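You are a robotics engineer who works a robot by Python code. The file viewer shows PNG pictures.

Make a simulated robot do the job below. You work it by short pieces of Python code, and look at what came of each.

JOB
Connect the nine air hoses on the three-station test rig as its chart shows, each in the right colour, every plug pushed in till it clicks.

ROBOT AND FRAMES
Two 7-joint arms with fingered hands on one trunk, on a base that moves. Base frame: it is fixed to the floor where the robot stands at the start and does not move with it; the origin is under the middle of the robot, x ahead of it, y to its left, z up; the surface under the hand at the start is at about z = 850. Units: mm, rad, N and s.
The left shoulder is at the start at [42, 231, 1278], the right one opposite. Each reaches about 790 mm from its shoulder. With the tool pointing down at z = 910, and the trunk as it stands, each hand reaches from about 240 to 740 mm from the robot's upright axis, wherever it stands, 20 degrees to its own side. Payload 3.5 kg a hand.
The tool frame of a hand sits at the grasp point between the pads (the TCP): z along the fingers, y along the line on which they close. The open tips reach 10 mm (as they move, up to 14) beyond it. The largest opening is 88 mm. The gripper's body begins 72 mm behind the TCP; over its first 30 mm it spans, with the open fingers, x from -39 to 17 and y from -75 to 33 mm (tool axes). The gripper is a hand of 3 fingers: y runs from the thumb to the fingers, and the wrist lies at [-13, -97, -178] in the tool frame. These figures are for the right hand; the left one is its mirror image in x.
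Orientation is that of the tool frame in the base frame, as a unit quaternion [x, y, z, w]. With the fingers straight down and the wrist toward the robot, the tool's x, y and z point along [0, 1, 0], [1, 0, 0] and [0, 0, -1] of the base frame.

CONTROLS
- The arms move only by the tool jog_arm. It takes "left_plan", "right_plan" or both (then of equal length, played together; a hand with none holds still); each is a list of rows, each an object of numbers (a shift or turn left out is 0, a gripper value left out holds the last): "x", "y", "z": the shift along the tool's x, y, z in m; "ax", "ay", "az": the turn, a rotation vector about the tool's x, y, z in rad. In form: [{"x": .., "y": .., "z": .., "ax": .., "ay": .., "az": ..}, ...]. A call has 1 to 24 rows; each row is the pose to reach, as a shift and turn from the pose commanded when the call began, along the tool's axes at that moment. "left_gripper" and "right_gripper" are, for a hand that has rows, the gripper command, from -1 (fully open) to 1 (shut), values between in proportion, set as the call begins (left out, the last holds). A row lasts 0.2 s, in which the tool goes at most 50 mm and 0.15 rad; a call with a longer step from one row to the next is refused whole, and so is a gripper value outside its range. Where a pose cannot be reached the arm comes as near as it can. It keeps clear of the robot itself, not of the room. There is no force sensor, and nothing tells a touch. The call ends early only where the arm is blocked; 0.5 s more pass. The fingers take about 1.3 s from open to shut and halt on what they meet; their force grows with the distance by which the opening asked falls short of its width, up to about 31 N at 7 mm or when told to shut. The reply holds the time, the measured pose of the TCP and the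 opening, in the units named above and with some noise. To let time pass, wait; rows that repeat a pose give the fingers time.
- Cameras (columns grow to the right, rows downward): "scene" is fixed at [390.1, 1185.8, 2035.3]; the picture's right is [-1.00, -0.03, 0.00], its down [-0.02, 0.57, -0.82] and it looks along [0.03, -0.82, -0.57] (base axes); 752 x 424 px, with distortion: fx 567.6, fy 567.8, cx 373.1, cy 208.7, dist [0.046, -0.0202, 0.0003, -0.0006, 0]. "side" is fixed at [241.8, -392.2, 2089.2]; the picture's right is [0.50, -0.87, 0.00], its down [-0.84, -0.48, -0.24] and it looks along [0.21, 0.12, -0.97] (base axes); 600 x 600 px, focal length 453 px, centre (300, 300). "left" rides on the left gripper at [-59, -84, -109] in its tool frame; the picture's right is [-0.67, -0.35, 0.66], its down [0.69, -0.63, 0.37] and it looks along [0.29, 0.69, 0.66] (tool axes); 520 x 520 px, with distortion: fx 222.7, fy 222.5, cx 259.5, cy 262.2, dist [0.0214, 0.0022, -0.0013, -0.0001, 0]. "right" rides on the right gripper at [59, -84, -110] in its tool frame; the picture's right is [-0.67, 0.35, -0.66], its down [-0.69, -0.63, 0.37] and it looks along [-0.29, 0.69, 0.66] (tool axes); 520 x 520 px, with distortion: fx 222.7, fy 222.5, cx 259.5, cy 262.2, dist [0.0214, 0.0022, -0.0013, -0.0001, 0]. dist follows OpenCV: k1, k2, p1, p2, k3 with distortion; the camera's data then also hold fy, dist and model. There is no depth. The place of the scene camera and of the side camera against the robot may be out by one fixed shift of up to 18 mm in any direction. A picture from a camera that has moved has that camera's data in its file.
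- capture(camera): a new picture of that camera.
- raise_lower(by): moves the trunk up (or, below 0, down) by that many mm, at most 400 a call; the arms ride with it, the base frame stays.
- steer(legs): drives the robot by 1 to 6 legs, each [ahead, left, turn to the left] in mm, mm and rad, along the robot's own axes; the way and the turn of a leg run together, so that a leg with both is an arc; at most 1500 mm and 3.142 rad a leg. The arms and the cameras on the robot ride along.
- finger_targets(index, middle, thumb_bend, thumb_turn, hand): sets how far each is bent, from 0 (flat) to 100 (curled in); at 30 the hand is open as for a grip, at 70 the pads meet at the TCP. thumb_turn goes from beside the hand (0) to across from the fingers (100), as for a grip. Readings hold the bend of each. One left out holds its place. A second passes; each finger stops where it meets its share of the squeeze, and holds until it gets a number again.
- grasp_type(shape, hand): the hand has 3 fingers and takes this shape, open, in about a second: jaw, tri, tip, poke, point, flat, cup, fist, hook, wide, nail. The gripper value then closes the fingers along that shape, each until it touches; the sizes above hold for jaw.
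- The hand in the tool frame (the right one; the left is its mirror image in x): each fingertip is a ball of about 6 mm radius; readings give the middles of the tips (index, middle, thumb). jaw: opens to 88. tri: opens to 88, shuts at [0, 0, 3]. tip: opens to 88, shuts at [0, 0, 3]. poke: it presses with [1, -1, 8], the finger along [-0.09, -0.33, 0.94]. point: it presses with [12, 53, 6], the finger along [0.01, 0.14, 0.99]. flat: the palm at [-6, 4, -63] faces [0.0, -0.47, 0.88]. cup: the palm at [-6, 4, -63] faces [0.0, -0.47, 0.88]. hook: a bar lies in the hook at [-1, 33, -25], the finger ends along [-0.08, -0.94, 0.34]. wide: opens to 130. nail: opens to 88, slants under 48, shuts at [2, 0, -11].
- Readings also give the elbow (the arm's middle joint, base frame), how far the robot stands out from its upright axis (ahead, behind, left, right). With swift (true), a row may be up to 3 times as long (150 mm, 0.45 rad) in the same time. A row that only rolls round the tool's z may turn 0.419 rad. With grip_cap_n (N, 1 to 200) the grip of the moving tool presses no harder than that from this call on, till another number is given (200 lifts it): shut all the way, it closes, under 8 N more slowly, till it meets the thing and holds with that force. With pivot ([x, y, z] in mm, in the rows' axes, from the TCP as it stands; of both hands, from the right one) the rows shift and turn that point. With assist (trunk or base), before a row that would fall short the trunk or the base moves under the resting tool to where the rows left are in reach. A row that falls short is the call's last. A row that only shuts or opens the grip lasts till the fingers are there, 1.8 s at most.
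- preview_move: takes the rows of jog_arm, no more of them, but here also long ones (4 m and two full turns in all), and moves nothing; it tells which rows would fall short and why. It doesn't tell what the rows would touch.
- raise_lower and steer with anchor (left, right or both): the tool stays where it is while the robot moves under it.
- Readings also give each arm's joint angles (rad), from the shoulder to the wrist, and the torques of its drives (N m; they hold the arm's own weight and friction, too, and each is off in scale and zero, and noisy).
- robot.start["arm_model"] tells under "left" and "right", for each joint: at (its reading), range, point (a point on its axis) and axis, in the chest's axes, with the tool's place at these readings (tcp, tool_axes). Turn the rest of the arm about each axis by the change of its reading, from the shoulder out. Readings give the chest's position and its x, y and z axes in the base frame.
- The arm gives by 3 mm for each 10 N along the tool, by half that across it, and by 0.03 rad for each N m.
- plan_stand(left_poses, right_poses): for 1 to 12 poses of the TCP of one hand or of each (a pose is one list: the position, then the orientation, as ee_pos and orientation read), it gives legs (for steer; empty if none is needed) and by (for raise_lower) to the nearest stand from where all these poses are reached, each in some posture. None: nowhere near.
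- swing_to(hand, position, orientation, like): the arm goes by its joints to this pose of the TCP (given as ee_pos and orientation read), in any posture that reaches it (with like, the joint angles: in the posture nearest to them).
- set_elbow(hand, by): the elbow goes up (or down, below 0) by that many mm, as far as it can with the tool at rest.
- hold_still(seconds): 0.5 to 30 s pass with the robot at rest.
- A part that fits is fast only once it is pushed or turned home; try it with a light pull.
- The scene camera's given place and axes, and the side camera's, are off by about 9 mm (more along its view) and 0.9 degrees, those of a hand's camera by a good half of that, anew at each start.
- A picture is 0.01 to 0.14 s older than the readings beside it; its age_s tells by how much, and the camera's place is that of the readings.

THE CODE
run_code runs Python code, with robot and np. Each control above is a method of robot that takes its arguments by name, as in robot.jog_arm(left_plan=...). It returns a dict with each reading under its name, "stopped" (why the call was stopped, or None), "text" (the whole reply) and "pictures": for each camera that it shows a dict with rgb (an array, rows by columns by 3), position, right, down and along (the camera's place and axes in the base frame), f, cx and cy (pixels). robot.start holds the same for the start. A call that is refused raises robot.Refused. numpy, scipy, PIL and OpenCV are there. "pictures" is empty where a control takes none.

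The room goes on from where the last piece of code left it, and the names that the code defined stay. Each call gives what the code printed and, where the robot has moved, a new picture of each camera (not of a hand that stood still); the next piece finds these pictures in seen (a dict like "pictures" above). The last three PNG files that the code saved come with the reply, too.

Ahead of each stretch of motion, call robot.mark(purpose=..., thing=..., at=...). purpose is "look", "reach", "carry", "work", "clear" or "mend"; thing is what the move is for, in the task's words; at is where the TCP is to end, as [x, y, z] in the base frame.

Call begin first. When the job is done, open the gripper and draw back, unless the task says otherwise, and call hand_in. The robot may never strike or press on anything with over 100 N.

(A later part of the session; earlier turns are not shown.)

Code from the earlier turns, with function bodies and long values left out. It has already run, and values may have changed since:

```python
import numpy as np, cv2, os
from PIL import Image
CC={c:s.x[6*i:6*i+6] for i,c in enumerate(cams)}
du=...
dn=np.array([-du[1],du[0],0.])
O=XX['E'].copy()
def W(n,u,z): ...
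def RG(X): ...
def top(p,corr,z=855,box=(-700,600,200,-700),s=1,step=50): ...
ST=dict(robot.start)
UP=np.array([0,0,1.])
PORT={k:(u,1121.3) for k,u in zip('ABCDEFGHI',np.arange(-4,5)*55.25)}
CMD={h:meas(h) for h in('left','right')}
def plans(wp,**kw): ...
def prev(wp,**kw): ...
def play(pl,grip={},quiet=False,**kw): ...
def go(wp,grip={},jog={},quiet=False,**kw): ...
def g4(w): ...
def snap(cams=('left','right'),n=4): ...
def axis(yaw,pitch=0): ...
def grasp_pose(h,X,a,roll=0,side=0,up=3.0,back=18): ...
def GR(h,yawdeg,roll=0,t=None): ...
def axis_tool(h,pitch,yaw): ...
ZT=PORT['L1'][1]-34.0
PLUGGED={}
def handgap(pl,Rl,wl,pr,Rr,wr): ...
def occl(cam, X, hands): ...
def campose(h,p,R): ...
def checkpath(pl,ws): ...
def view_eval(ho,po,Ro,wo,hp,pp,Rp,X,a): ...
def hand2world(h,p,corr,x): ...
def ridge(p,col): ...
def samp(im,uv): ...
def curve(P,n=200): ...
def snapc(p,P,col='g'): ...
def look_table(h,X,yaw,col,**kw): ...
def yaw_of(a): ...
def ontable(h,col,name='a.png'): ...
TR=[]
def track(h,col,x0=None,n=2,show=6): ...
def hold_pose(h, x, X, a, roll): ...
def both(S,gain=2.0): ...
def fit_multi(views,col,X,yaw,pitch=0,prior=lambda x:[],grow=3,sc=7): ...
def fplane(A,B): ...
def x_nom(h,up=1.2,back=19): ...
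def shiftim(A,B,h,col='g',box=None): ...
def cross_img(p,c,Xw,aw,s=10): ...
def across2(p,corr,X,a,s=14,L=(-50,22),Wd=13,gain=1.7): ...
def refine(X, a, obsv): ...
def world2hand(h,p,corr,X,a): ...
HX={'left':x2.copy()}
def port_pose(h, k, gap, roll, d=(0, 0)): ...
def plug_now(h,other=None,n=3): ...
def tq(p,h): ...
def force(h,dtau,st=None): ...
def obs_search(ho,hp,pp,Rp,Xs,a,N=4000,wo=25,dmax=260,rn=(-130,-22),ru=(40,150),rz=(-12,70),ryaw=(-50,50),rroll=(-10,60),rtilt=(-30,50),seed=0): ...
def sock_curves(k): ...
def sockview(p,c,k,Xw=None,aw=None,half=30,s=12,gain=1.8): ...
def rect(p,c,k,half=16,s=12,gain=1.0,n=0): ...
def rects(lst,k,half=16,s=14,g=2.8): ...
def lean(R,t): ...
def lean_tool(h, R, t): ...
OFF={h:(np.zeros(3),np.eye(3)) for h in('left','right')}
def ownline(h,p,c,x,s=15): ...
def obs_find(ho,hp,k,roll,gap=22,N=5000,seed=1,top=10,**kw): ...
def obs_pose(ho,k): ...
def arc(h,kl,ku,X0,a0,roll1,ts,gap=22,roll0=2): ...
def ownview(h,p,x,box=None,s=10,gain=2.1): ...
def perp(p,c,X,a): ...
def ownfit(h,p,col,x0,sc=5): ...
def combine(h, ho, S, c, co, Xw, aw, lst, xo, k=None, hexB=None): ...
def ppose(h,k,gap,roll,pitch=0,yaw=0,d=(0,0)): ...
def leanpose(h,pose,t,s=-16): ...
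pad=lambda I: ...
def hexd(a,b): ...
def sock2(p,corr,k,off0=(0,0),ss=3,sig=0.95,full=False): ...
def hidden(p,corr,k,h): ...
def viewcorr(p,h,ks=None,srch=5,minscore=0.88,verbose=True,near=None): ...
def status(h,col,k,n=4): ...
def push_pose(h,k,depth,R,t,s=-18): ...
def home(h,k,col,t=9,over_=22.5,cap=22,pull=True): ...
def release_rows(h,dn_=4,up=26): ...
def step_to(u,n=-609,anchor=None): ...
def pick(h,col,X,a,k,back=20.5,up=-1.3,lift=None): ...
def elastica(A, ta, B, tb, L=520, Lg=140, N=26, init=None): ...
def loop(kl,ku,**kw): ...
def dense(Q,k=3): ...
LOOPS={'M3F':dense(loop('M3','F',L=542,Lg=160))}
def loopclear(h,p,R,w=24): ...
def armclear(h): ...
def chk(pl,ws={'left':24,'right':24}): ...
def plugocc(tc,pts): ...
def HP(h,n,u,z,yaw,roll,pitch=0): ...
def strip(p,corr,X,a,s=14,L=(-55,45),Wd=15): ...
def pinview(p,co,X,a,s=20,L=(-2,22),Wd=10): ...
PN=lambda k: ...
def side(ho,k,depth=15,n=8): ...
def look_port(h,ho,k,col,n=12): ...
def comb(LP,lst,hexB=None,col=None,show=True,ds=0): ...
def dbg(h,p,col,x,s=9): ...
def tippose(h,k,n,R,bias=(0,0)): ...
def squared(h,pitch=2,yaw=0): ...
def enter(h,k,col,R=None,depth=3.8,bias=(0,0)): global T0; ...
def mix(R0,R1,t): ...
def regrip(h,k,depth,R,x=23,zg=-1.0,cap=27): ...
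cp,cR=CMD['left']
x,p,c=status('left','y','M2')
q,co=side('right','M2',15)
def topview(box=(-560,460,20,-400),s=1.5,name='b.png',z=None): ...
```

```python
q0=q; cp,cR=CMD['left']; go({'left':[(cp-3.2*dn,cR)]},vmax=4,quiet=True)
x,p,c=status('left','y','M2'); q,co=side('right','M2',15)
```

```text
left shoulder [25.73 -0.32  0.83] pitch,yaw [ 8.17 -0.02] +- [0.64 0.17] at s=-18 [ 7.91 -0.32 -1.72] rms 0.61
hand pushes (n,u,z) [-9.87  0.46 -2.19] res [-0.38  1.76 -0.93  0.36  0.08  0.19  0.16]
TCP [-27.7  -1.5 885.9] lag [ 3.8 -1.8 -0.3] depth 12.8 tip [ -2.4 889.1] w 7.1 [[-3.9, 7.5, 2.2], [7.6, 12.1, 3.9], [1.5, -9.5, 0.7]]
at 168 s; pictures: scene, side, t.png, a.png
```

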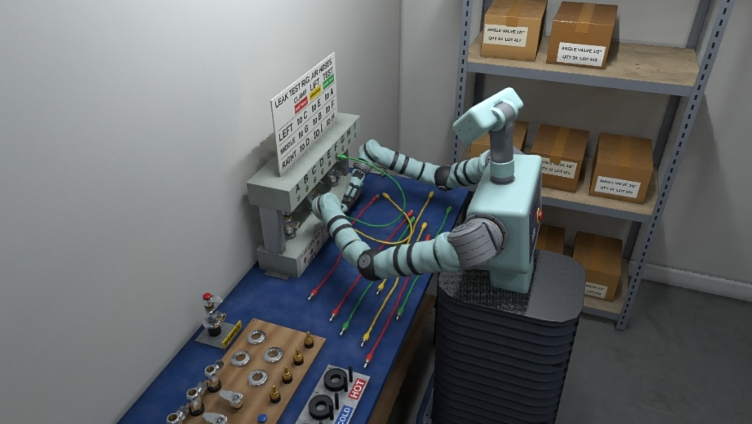

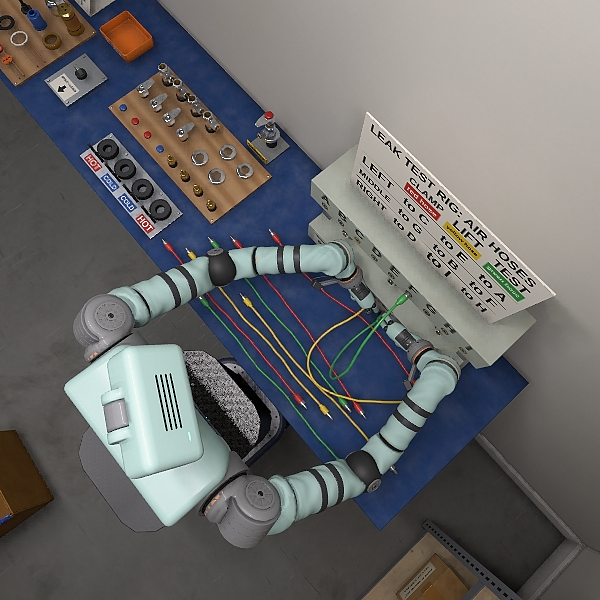

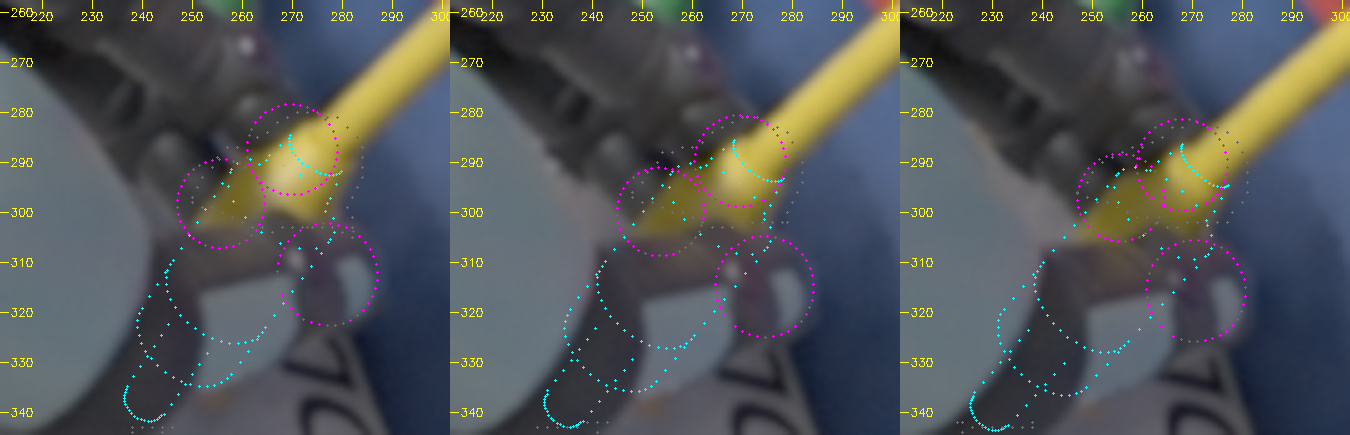

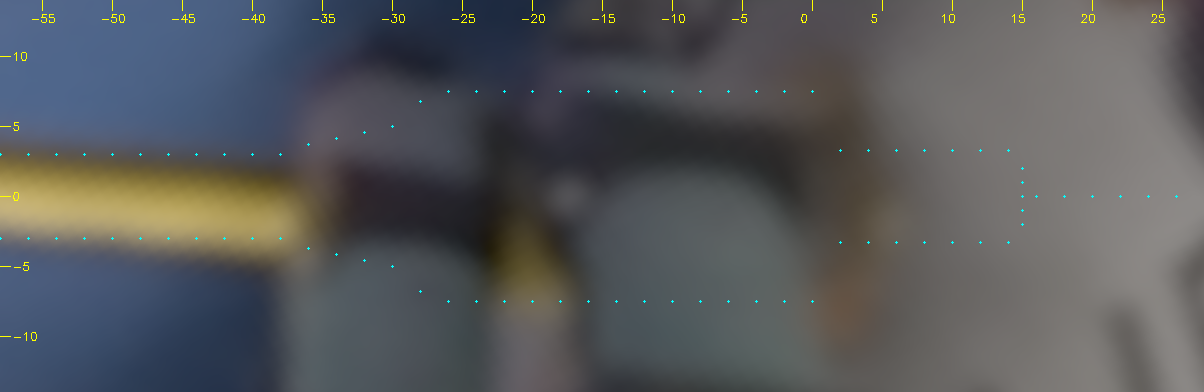

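```python
def release(h,dn_=3.5,up=26,then=None,thing=''):
    pre,w0=release_rows(h,dn_,up); robot.mark(purpose='clear',thing=thing,at=[float(v) for v in w0[0]])
    play({h:pre+[w0]},{h:g4(22)},quiet=True)
def gapcheck(ho,k,col,n=8,name='a.png'):
    q=snap((ho,),n)[ho]; co,_=viewcorr(q,ho,near=k,verbose=False); Image.fromarray(across2(q,co,W(0,*PORT[k]),dn,s=14,L=(-50,20),Wd=14)).save(name); return q,co
release('left',thing='yellow hose plug in MIDDLE LIFT port'); PLUGGED['M2']='y'
OFF['left']=(np.zeros(3),np.eye(3))
wl=[(W(-85,-60,960),GR('left',0,16,12)),(W(-95,-140,1080),GR('left',-6,28,14)),(W(-55,-175,1150),GR('left',-12,34,15))]
pl=plans({'left':wl},vmax=42,wmax=0.13); chk(pl); r=play(pl)
q,co=gapcheck('right','M2','y'); topview((-150,450,20,-400),2)
```

```text
left least clearance ((24.3, 'beam', 'w'), 0) of 10
hand gap 40.3
left loops ((51, 'M3F', 'f'), 0)
left nuz [ -53.2 -172.7 1149.3] err [ 1.8  2.3 -0.7] rot(mrad) [ 1. -3. -2.] w 22.3 q [1.211, 0.71, -0.269, 1.351, 2.496, -1.67, -0.517] elbow [-277. -443. 1083.]
right nuz [-28.4  73.6 934.8] err [ 0.2 -0.5  1. ] rot(mrad) [ 2. -0.  0.] w 24.3 q [0.838, 0.565, -0.143, 1.325, 2.117, -1.689, -0.894] elbow [-328.  284.  976.]
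clock 172.7 chest [-594.1  -78.8 1151.3]
at 173 s; pictures: scene, left, side, a.png, b.png
```

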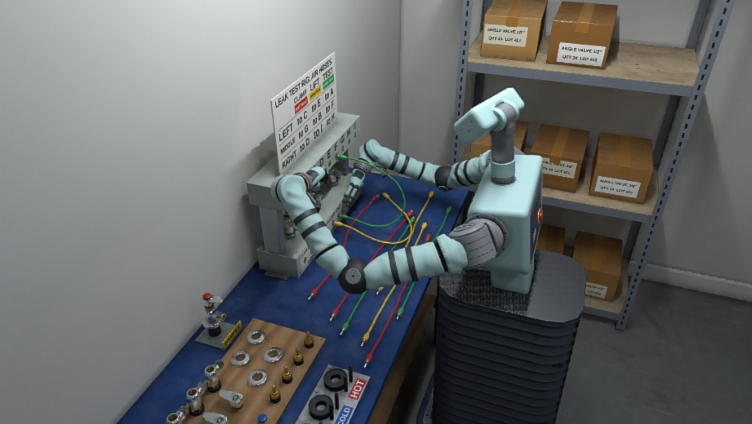

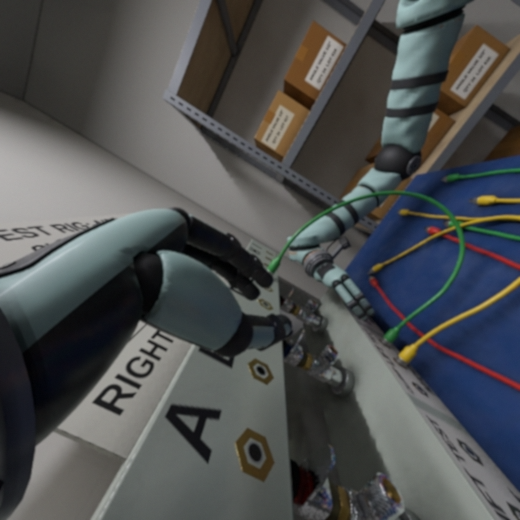

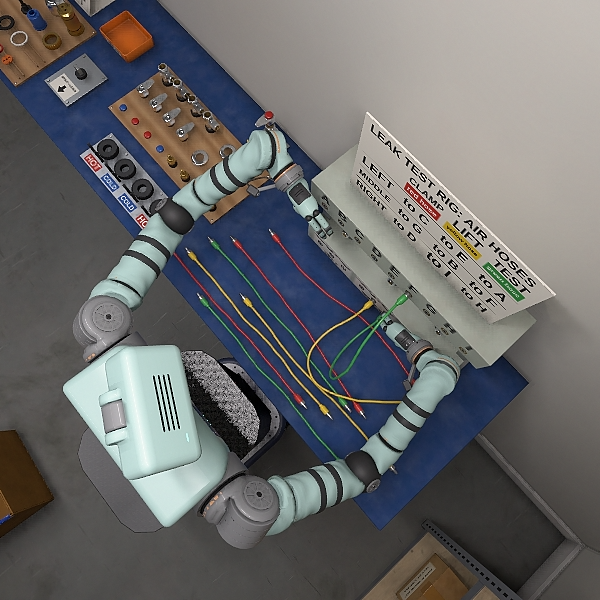

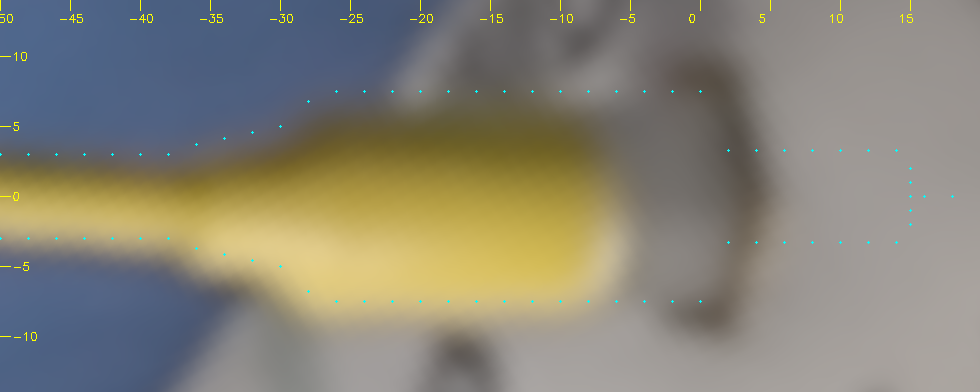

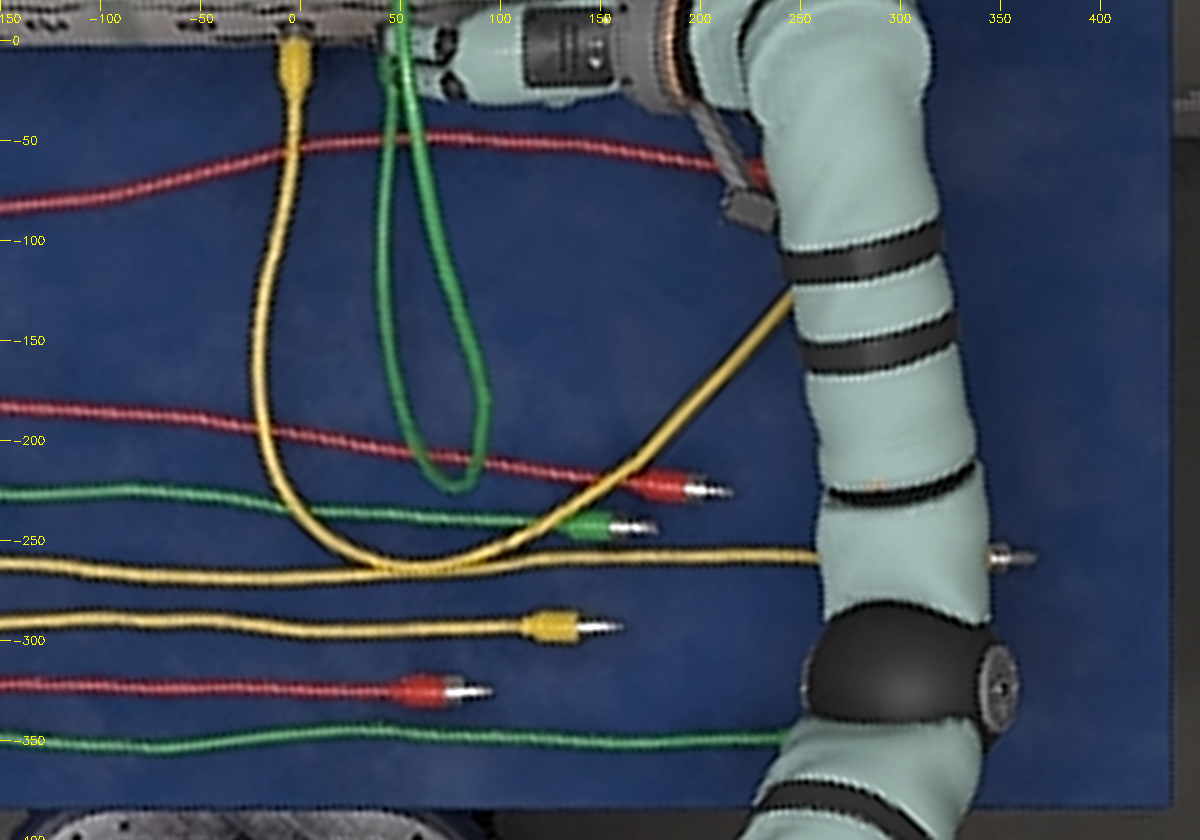

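```python
Xy=W(-90,284,ZT+7.5); yw=np.radians(-45); gp,gR=grasp_pose('right',Xy,axis(yw),roll=2,side=0,up=-0.6,back=22)
wr=[(W(-50,170,945),GR('right',0,18,14)),(gp+65*UP+70*du,gR)]
pl=plans({'right':wr},vmax=42,wmax=0.13); chk(pl)
robot.mark(purpose='reach',thing='yellow hose, second plug',at=[float(v) for v in gp])
r=play(pl,{'right':g4(21.5)},quiet=True); step_to(-152)
r=go({'right':[(gp+28*UP,gR)]},vmax=25,wmax=0.08)
f,p,c,im=look_table('right',Xy,yw,'y'); Image.fromarray(im).save('a.png')
```

```text
right least clearance ((22.4, 'base', 'f'), 0) of 11
hand gap 279.7
right loops ((51, 'M3F', 'f'), 0)
base [-606.7 -144.8    0. ] 0.0031 L [ -50. -243. 1149.] R [-104.  270.  924.]
left nuz [ -49.2 -240.2 1149.2] err [ 0.7  2.4 -0.1] rot(mrad) [0. 0. 0.] w 22.3 q [1.21, 0.709, -0.267, 1.349, 2.496, -1.67, -0.522] elbow [-273. -511. 1083.]
right nuz [-106.   267.6  887.6] err [-0.5 -0.8  0.4] rot(mrad) [ 4.  0. -3.] w 20.0 q [0.387, 1.07, -0.002, 1.545, 1.944, -1.496, -0.278] elbow [-458.  347. 1014.]
clock 178.0 chest [-590.8 -147.  1150.6]
right sock {'L2': 0.98, 'L3': 0.97, 'R1': 0.97, 'R2': 0.98} shift [ 0.07 -0.41  0.62] [ 0.95  0.24 -1.25] res 1.0
right actual [-105.88  267.63  886.69] off [-0.34 -0.8  -0.53] [ 4.01  1.87 -2.37]
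plug [-86.67 278.91] yaw deg -36.1 rms 1.55
at 178 s; pictures: scene, right, left, side, a.png
```

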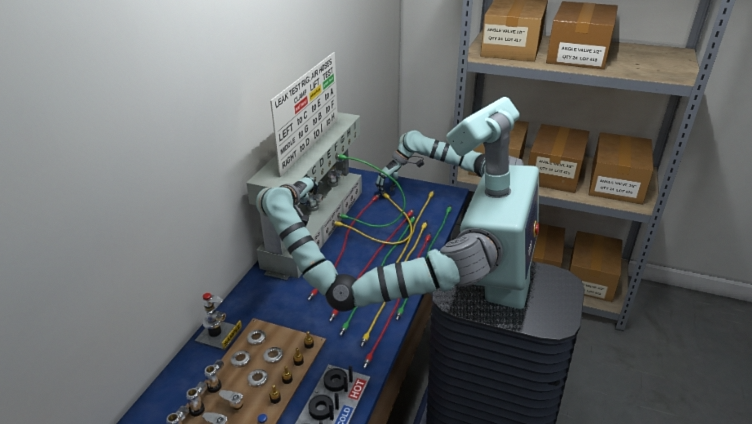

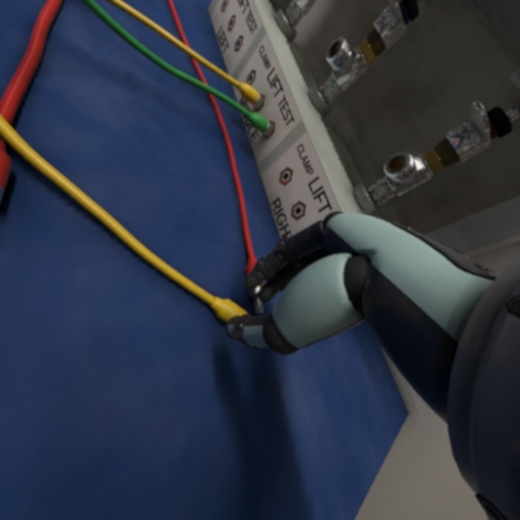

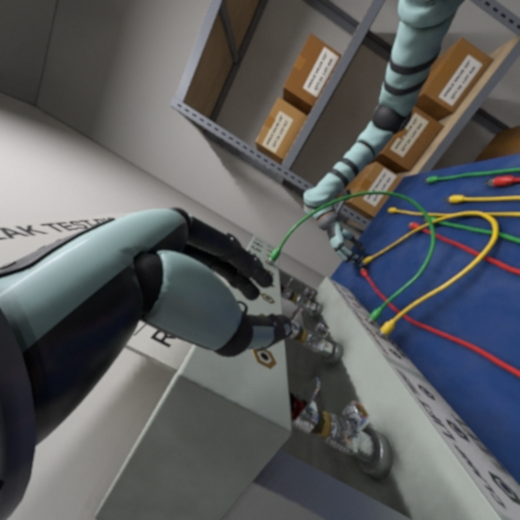

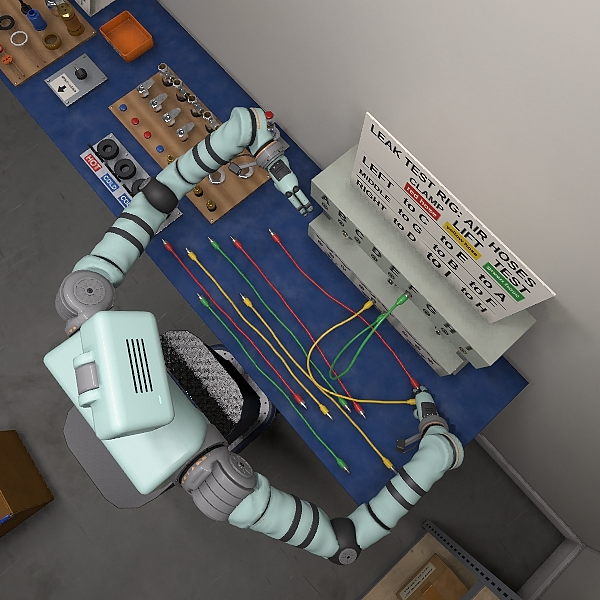

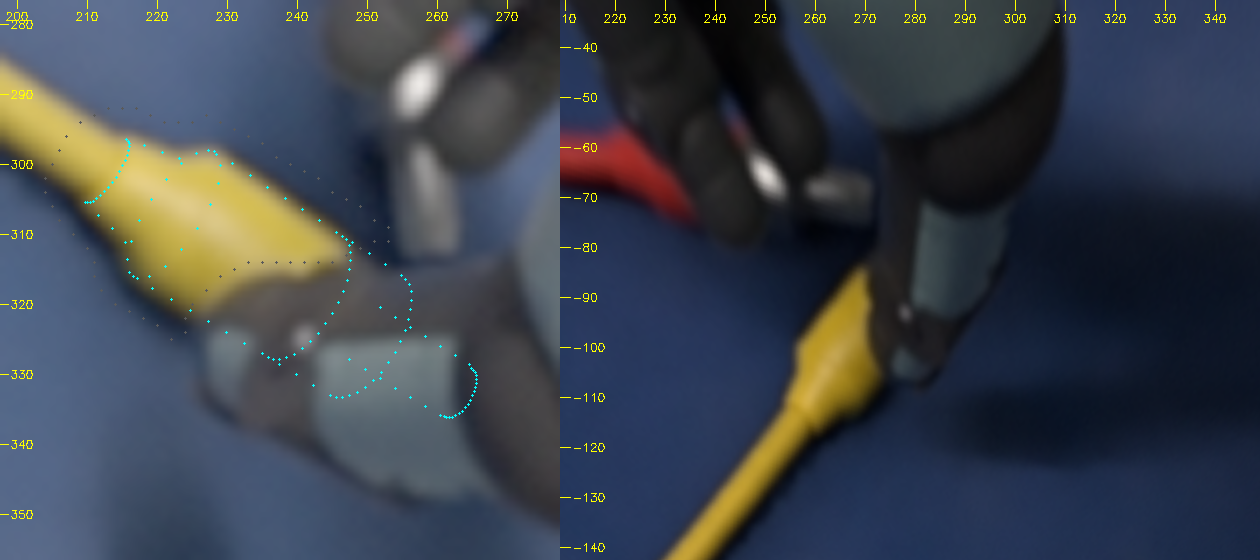

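```python
pl_=snap(('left',),8)['left']; cl,_=viewcorr(pl_,'left'); p_old=TR[-1]['p']; c_old,_=viewcorr(p_old,'left',verbose=False)
Xf,af,im=fit_multi([(p,c),(p_old,c_old)],'y',f[0],np.radians(-38),0,prior=lambda x:[(x[2]-ZT-7.5)/1.0]); Image.fromarray(im).save('a.png')
```

```text
left sock {'L2': 0.94, 'L3': 0.98} shift [-0.01  0.2   0.01] [-0.28 -0.67 -0.17] res 0.3
plug [-85.81 278.43 858.52] yaw,pitch [-36.65   1.31] +- [0.2  0.15 0.31] [0.33 0.42] rms 0.5
at 178 s; pictures: a.png
```

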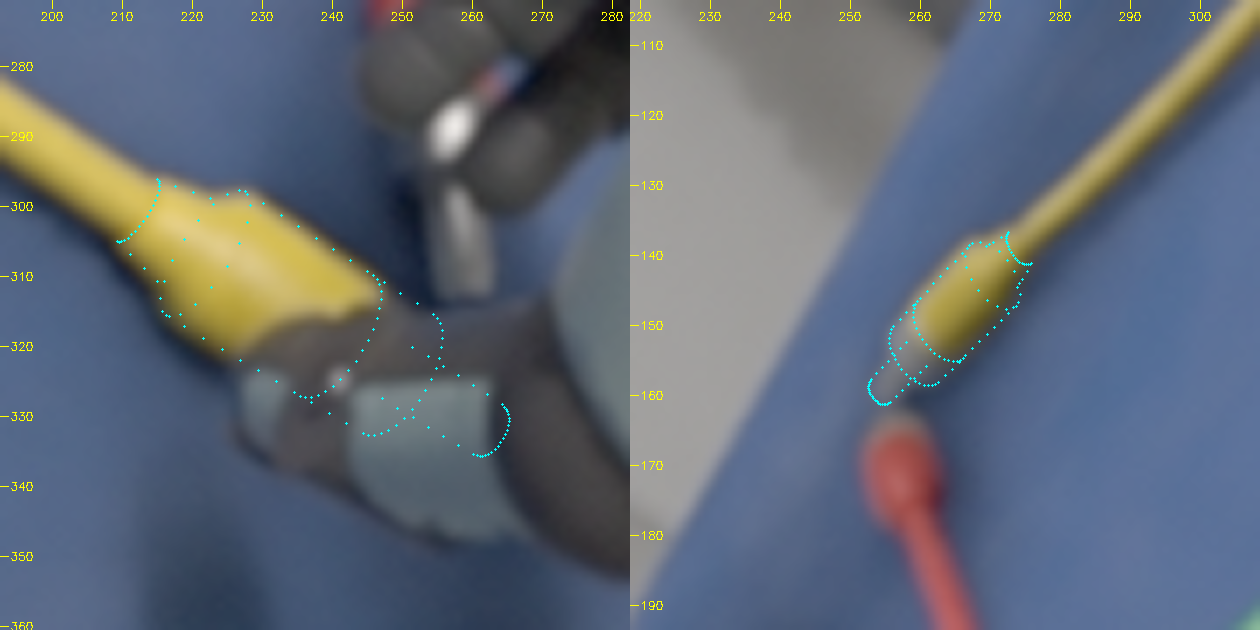

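```python
xa=pick('right','y',f[0],axis(np.radians(-36.4)),'B',back=22)
if xa is not None:
    cp,cR=CMD['right']; robot.mark(purpose='carry',thing='yellow hose, second plug, to port B',at=[float(v) for v in W(-55,-165,1122)])
    r=go({'right':[(cp+32*UP-8*dn+4*du,cR)]},vmax=10,wmax=0.05); xb,pb_=track('right','y',xa,show=3)
```

```text
right sock {'L1': 0.98, 'L2': 0.99, 'L3': 0.98, 'R1': 0.97} shift [-0.15  0.15 -0.27] [ 0.73 -1.13 -1.21] res 1.7
right actual [-105.17  266.62  860.72] off [-1.16 -0.    1.66] [ 2.56  4.23 -4.57]
right shoulder [-21.68   2.47   1.56] pitch,yaw [0.01 2.26] +- [1.32 1.03] at s=-18 [-3.69  1.76  1.56] rms 0.61
tips [[5.1, 17.0, 2.9], [-10.1, 17.1, 3.9], [0.4, -18.6, 3.2]]
t 180.8 w 10.0 [[5.0, 8.7, 3.5], [-8.9, 9.3, 3.1], [-0.1, -11.5, 1.3]]
right shoulder [-22.71  -0.69   2.33] pitch,yaw [1.95 0.33] +- [0.92 0.6 ] at s=-18 [-4.72 -0.8   1.71] rms 0.58
left nuz [ -49.3 -240.1 1149.3] err [0.7 2.5 0. ] rot(mrad) [0. 0. 0.] w 22.3 q [1.21, 0.709, -0.267, 1.349, 2.496, -1.67, -0.52] elbow [-273. -511. 1083.]
right nuz [-111.7  271.2  890.9] err [ 0.3  0.5 -0.2] rot(mrad) [ 5. -0. -4.] w 8.6 q [0.424, 1.086, -0.017, 1.484, 2.073, -1.599, -0.41] elbow [-447.  351. 1021.]
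clock 182.1 chest [-591.4 -145.8 1150.8]
t 182.1 w 8.6 [[5.0, 10.2, 2.6], [-8.6, 10.5, 2.6], [-0.1, -12.3, 2.8]]
right shoulder [-22.67  -0.74   2.2 ] pitch,yaw [ 1.75 -0.22] +- [0.65 0.54] at s=-18 [-4.68 -0.67  1.65] rms 0.67
at 182 s; pictures: scene, right, side, a.png, t.png
```

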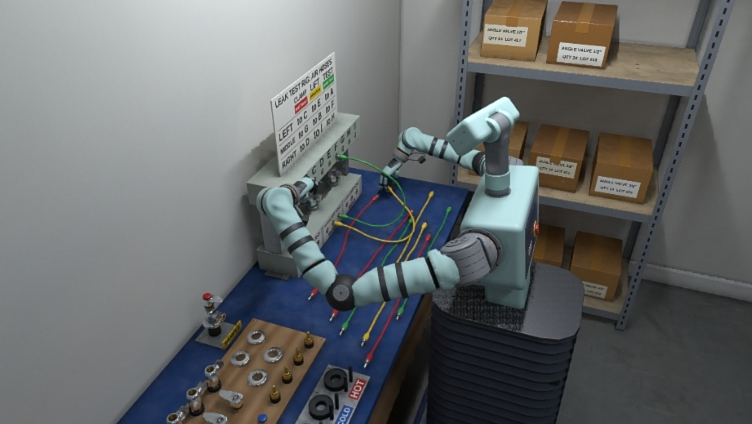

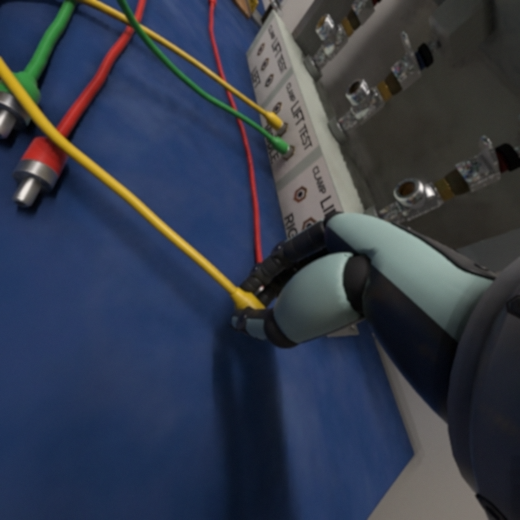

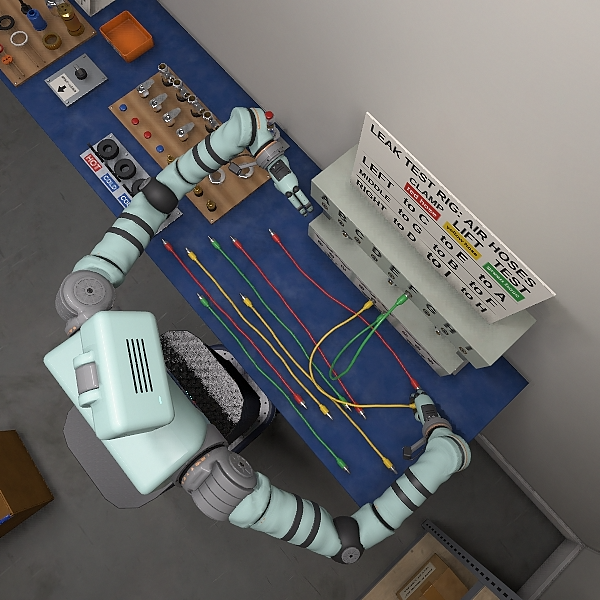

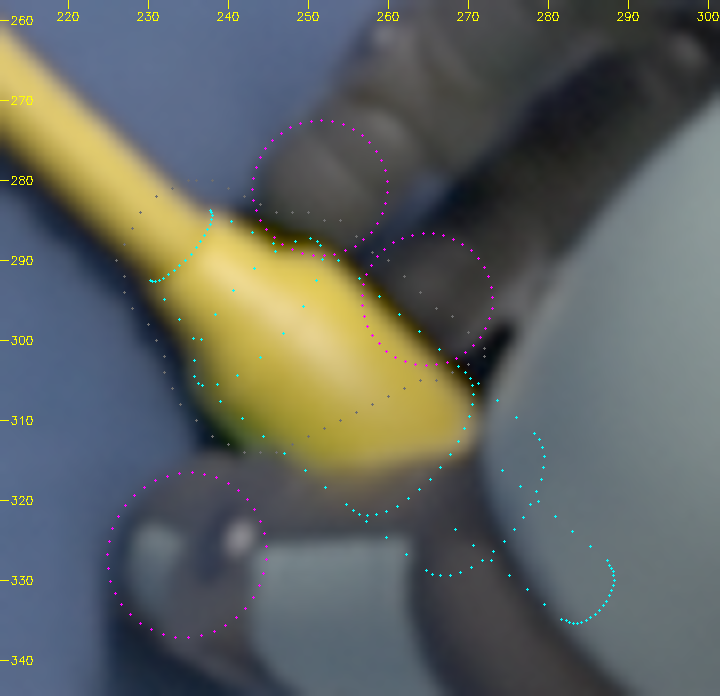

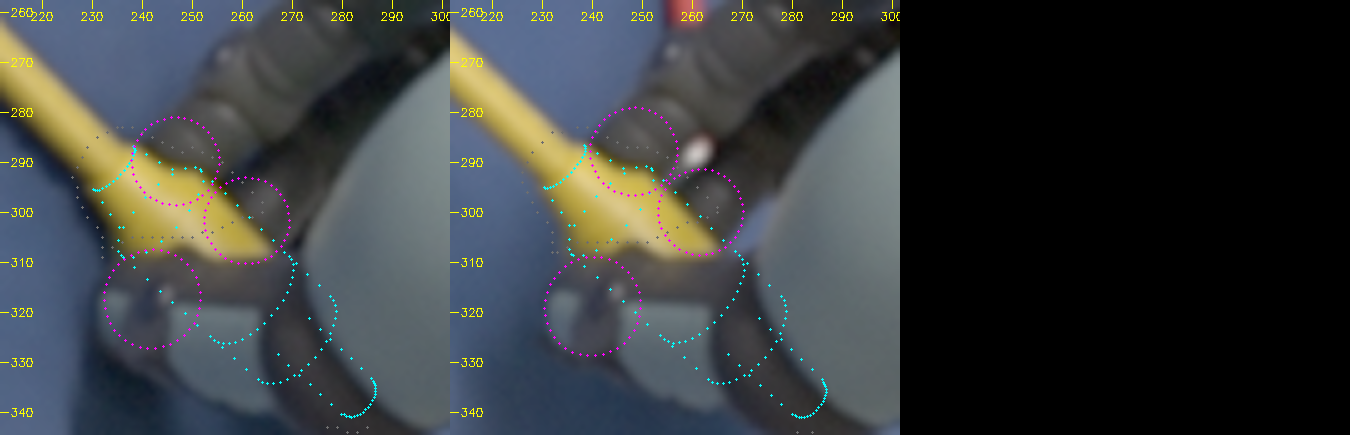

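```python
HX['right']=np.array([-23,-1.3,1.0,np.radians(-1),np.radians(-3)]); OFF['right']=(np.zeros(3),np.eye(3))
def hosecheck(h,kl,pl,step=3):
    out=[];init=None
    for p,R in pl[h][::step]+[pl[h][-1]]:
        X=RG(p+R@HX[h][:3]); a=RG(O+R@axis_tool(h,*HX[h][3:])); Q=elastica((-36,*PORT[kl]),(-1,0,0),X-36*a,a,L=542,Lg=160,init=init); D=np.diff(Q,axis=0); init=D/np.linalg.norm(D,axis=1,keepdims=True)
        s=''
        for nm,L in LOOPS.items():
            d=np.linalg.norm(dense(Q)[:,None]-L[None],axis=2); i,j=np.unravel_index(d.argmin(),d.shape); C=np.array([-60,L[j][1],1000.])
            sg=np.sign(np.linalg.norm(dense(Q)[i]-C)-np.linalg.norm(L[j]-C)); s+=f' {nm}:{sg*d.min():.0f}@{j/len(L):.1f}'
        k=np.linalg.norm(init[-1]-a)/10.4
        out.append(f'{X.round().astype(int)} apex {Q[:,0].min():.0f} Rend {1/max(k,1e-4):.0f}'+s)
    print('\n'.join(out))
Wr=[HP('right',-125,265,990,-30,-1,10),HP('right',-165,180,1100,-16,-4,15),HP('right',-175,60,1168,-2,-8,15),HP('right',-135,-65,1165,6,-8,10),HP('right',-70,-150,1130,3,-6,5),ppose('right','B',18,-6,3)]
po,Ro=W(-31,-165-84,1151),GR('left',-12,34,15)
pl=plans({'right':Wr,'left':[(po,Ro)]},vmax=22,wmax=0.06); chk(pl,{'left':22,'right':10}); hosecheck('right','M2',pl); 
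prev({'right':Wr+[ppose('right','B',-5,-6,3),leanpose('right',ppose('right','B',-24,-6,3),9)]},vmax=22,wmax=0.06)
```

```text
right least clearance ((36.3, 'beam', 'p'), 31) of 32
left least clearance ((18.9, 'beam', 'f'), 31) of 32
hand gap 27.6
right loops ((63, 'M3F', 'f'), 15)
left loops ((275, 'M3F', 'f'), 0)
[-97 285 901] apex -278 Rend 181 M3F:48@0.0
[-117  274  964] apex -285 Rend 191 M3F:48@0.0
[-136  248 1024] apex -291 Rend 177 M3F:48@0.0
[-155  208 1074] apex -298 Rend 145 M3F:45@0.2
[-170  159 1118] apex -307 Rend 125 M3F:40@0.3
[-175  104 1156] apex -309 Rend 111 M3F:37@0.3
[-173   38 1168] apex -310 Rend 109 M3F:44@0.3
[-153  -26 1166] apex -301 Rend 115 M3F:48@0.0
[-124  -85 1162] apex -286 Rend 121 M3F:48@0.0
[ -90 -135 1139] apex -269 Rend 129 M3F:48@0.0
[ -40 -163 1123] apex -242 Rend 136 M3F:48@0.0
[ -33 -165 1122] apex -239 Rend 136 M3F:48@0.0
36 every row is in reach
right fingertips at the last pose, as now bent (base frame): [[630.0, -260.0, 1117.0], [643.0, -264.0, 1120.0], [629.0, -283.0, 1121.0]]
at 182 s; pictures: scene, side
```

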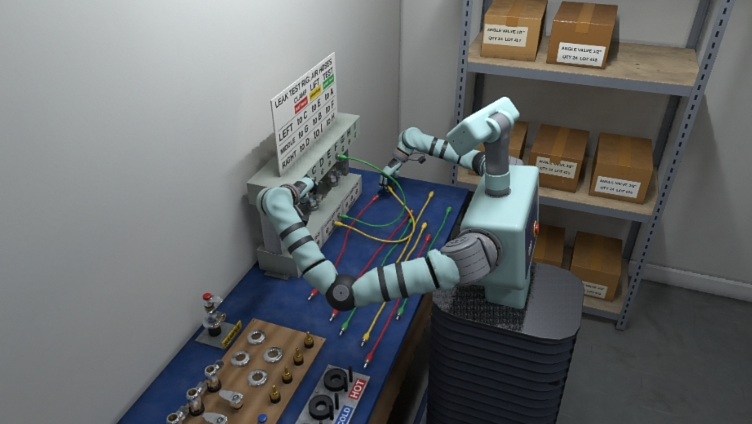

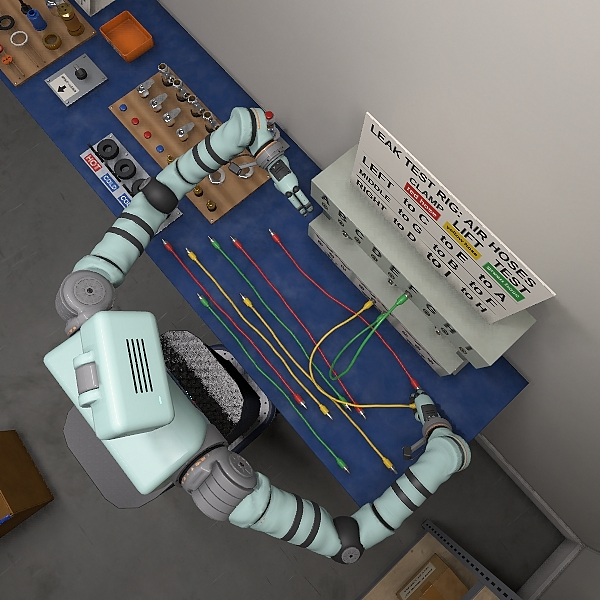

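```python
r=go({'right':Wr[:4]},vmax=22,wmax=0.06); xc,pc_=track('right','y',xb,show=3)
```

```text
left nuz [ -51.2 -241.8 1148.9] err [-1.3  0.9 -0.4] rot(mrad) [-2. -0.  2.] w 22.3 q [1.208, 0.709, -0.267, 1.351, 2.494, -1.669, -0.52] elbow [-273. -511. 1083.]
right nuz [-158.9  -62.4 1164.2] err [-1.1  0.5  1.8] rot(mrad) [ 6.  5. -3.] w 8.3 q [1.59, 0.911, -0.679, 1.761, 2.505, -1.957, 0.164] elbow [-268.  231. 1202.]
clock 189.0 chest [-591.3 -146.8 1151.5]
t 189.0 w 8.3 [[4.9, 10.3, 3.3], [-9.0, 8.6, 2.6], [0.5, -11.7, 2.9]]
right shoulder [-22.45  -2.1    0.12] pitch,yaw [-2.66 -4.1 ] +- [0.77 0.66] at s=-18 [-4.52 -0.81  0.95] rms 0.99
at 189 s; pictures: scene, right, side, t.png
```

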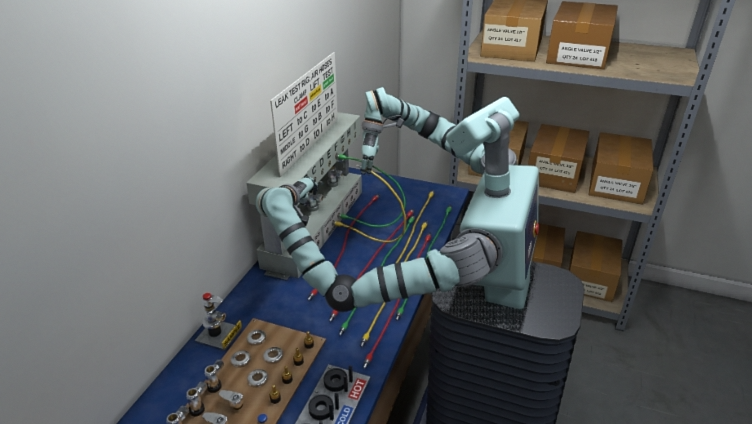

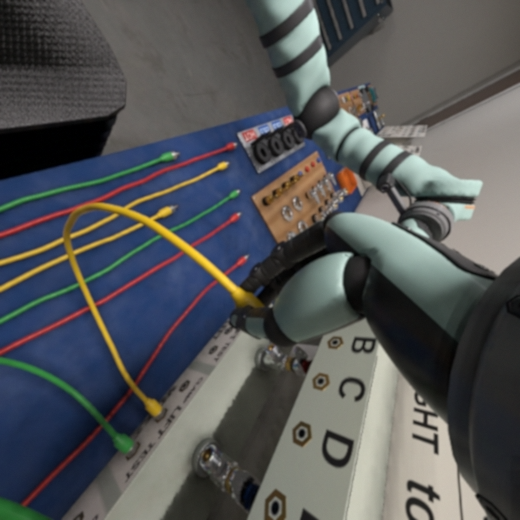

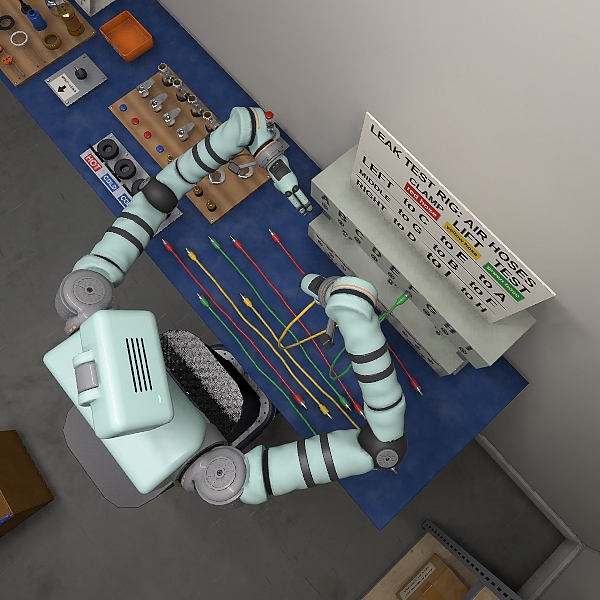

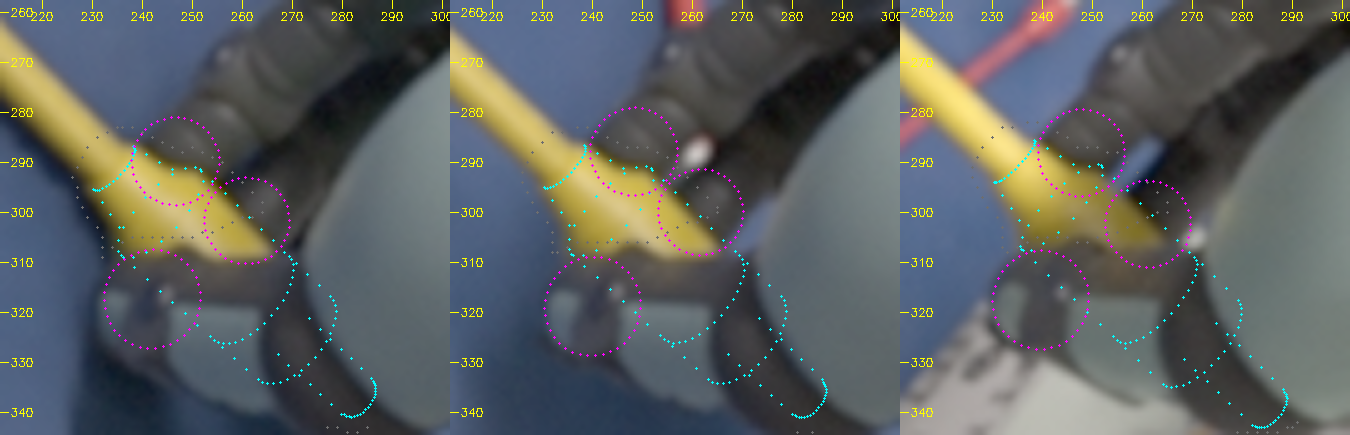

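```python
HX['right']=np.array([-23,-2.2,0.2,np.radians(-3),np.radians(-5)])
r=go({'right':[Wr[4],ppose('right','B',15,-6,3)],'left':[(po,Ro)]},vmax=18,wmax=0.055)
LP=look_port('right','left','B','y')
```

```text
left nuz [ -31.1 -247.6 1150.6] err [-0.1  1.4 -0.4] rot(mrad) [-0.  1. -1.] w 22.3 q [1.262, 0.695, -0.274, 1.236, 2.52, -1.719, -0.553] elbow [-262. -504. 1095.]
right nuz [ -55.1 -166.1 1123.8] err [-2.1 -0.7  2. ] rot(mrad) [-2.  7.  3.] w 8.8 q [1.733, 0.445, -0.778, 0.993, 2.356, -1.983, -0.045] elbow [-233.   89. 1195.]
clock 191.6 chest [-590.5 -147.9 1149.1]
right sock {'B': 0.89, 'C': 0.98, 'L1': 0.97, 'L3': 0.97, 'M1': 0.96} shift [-1.17 -0.92 -0.58] [-0.18 -0.25  1.24] res 0.6
left sock {'B': 0.89, 'L2': 0.89, 'L3': 0.97} shift [-0.18  0.34 -0.42] [ 1.06 -0.21 -1.91] res 0.4
right actual [ -54.67 -166.77 1123.35] off [-1.59 -1.43  1.53] [-1.05  9.59  0.24]
tip [ -16.6  -166.44 1124.33] port [-165.  1122.4] axis [-0.   3.5]
right shoulder [-24.72  -1.97   2.03] pitch,yaw [-1.74 -5.04] +- [0.55 0.17] at s=-18 [-6.8  -0.39  2.58] rms 0.57
own-perp change at tip 1.06 e [ 0.03  0.86 -0.51] cross e [-0.06  0.27  0.96]
at 192 s; pictures: scene, right, left, side, a.png
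```

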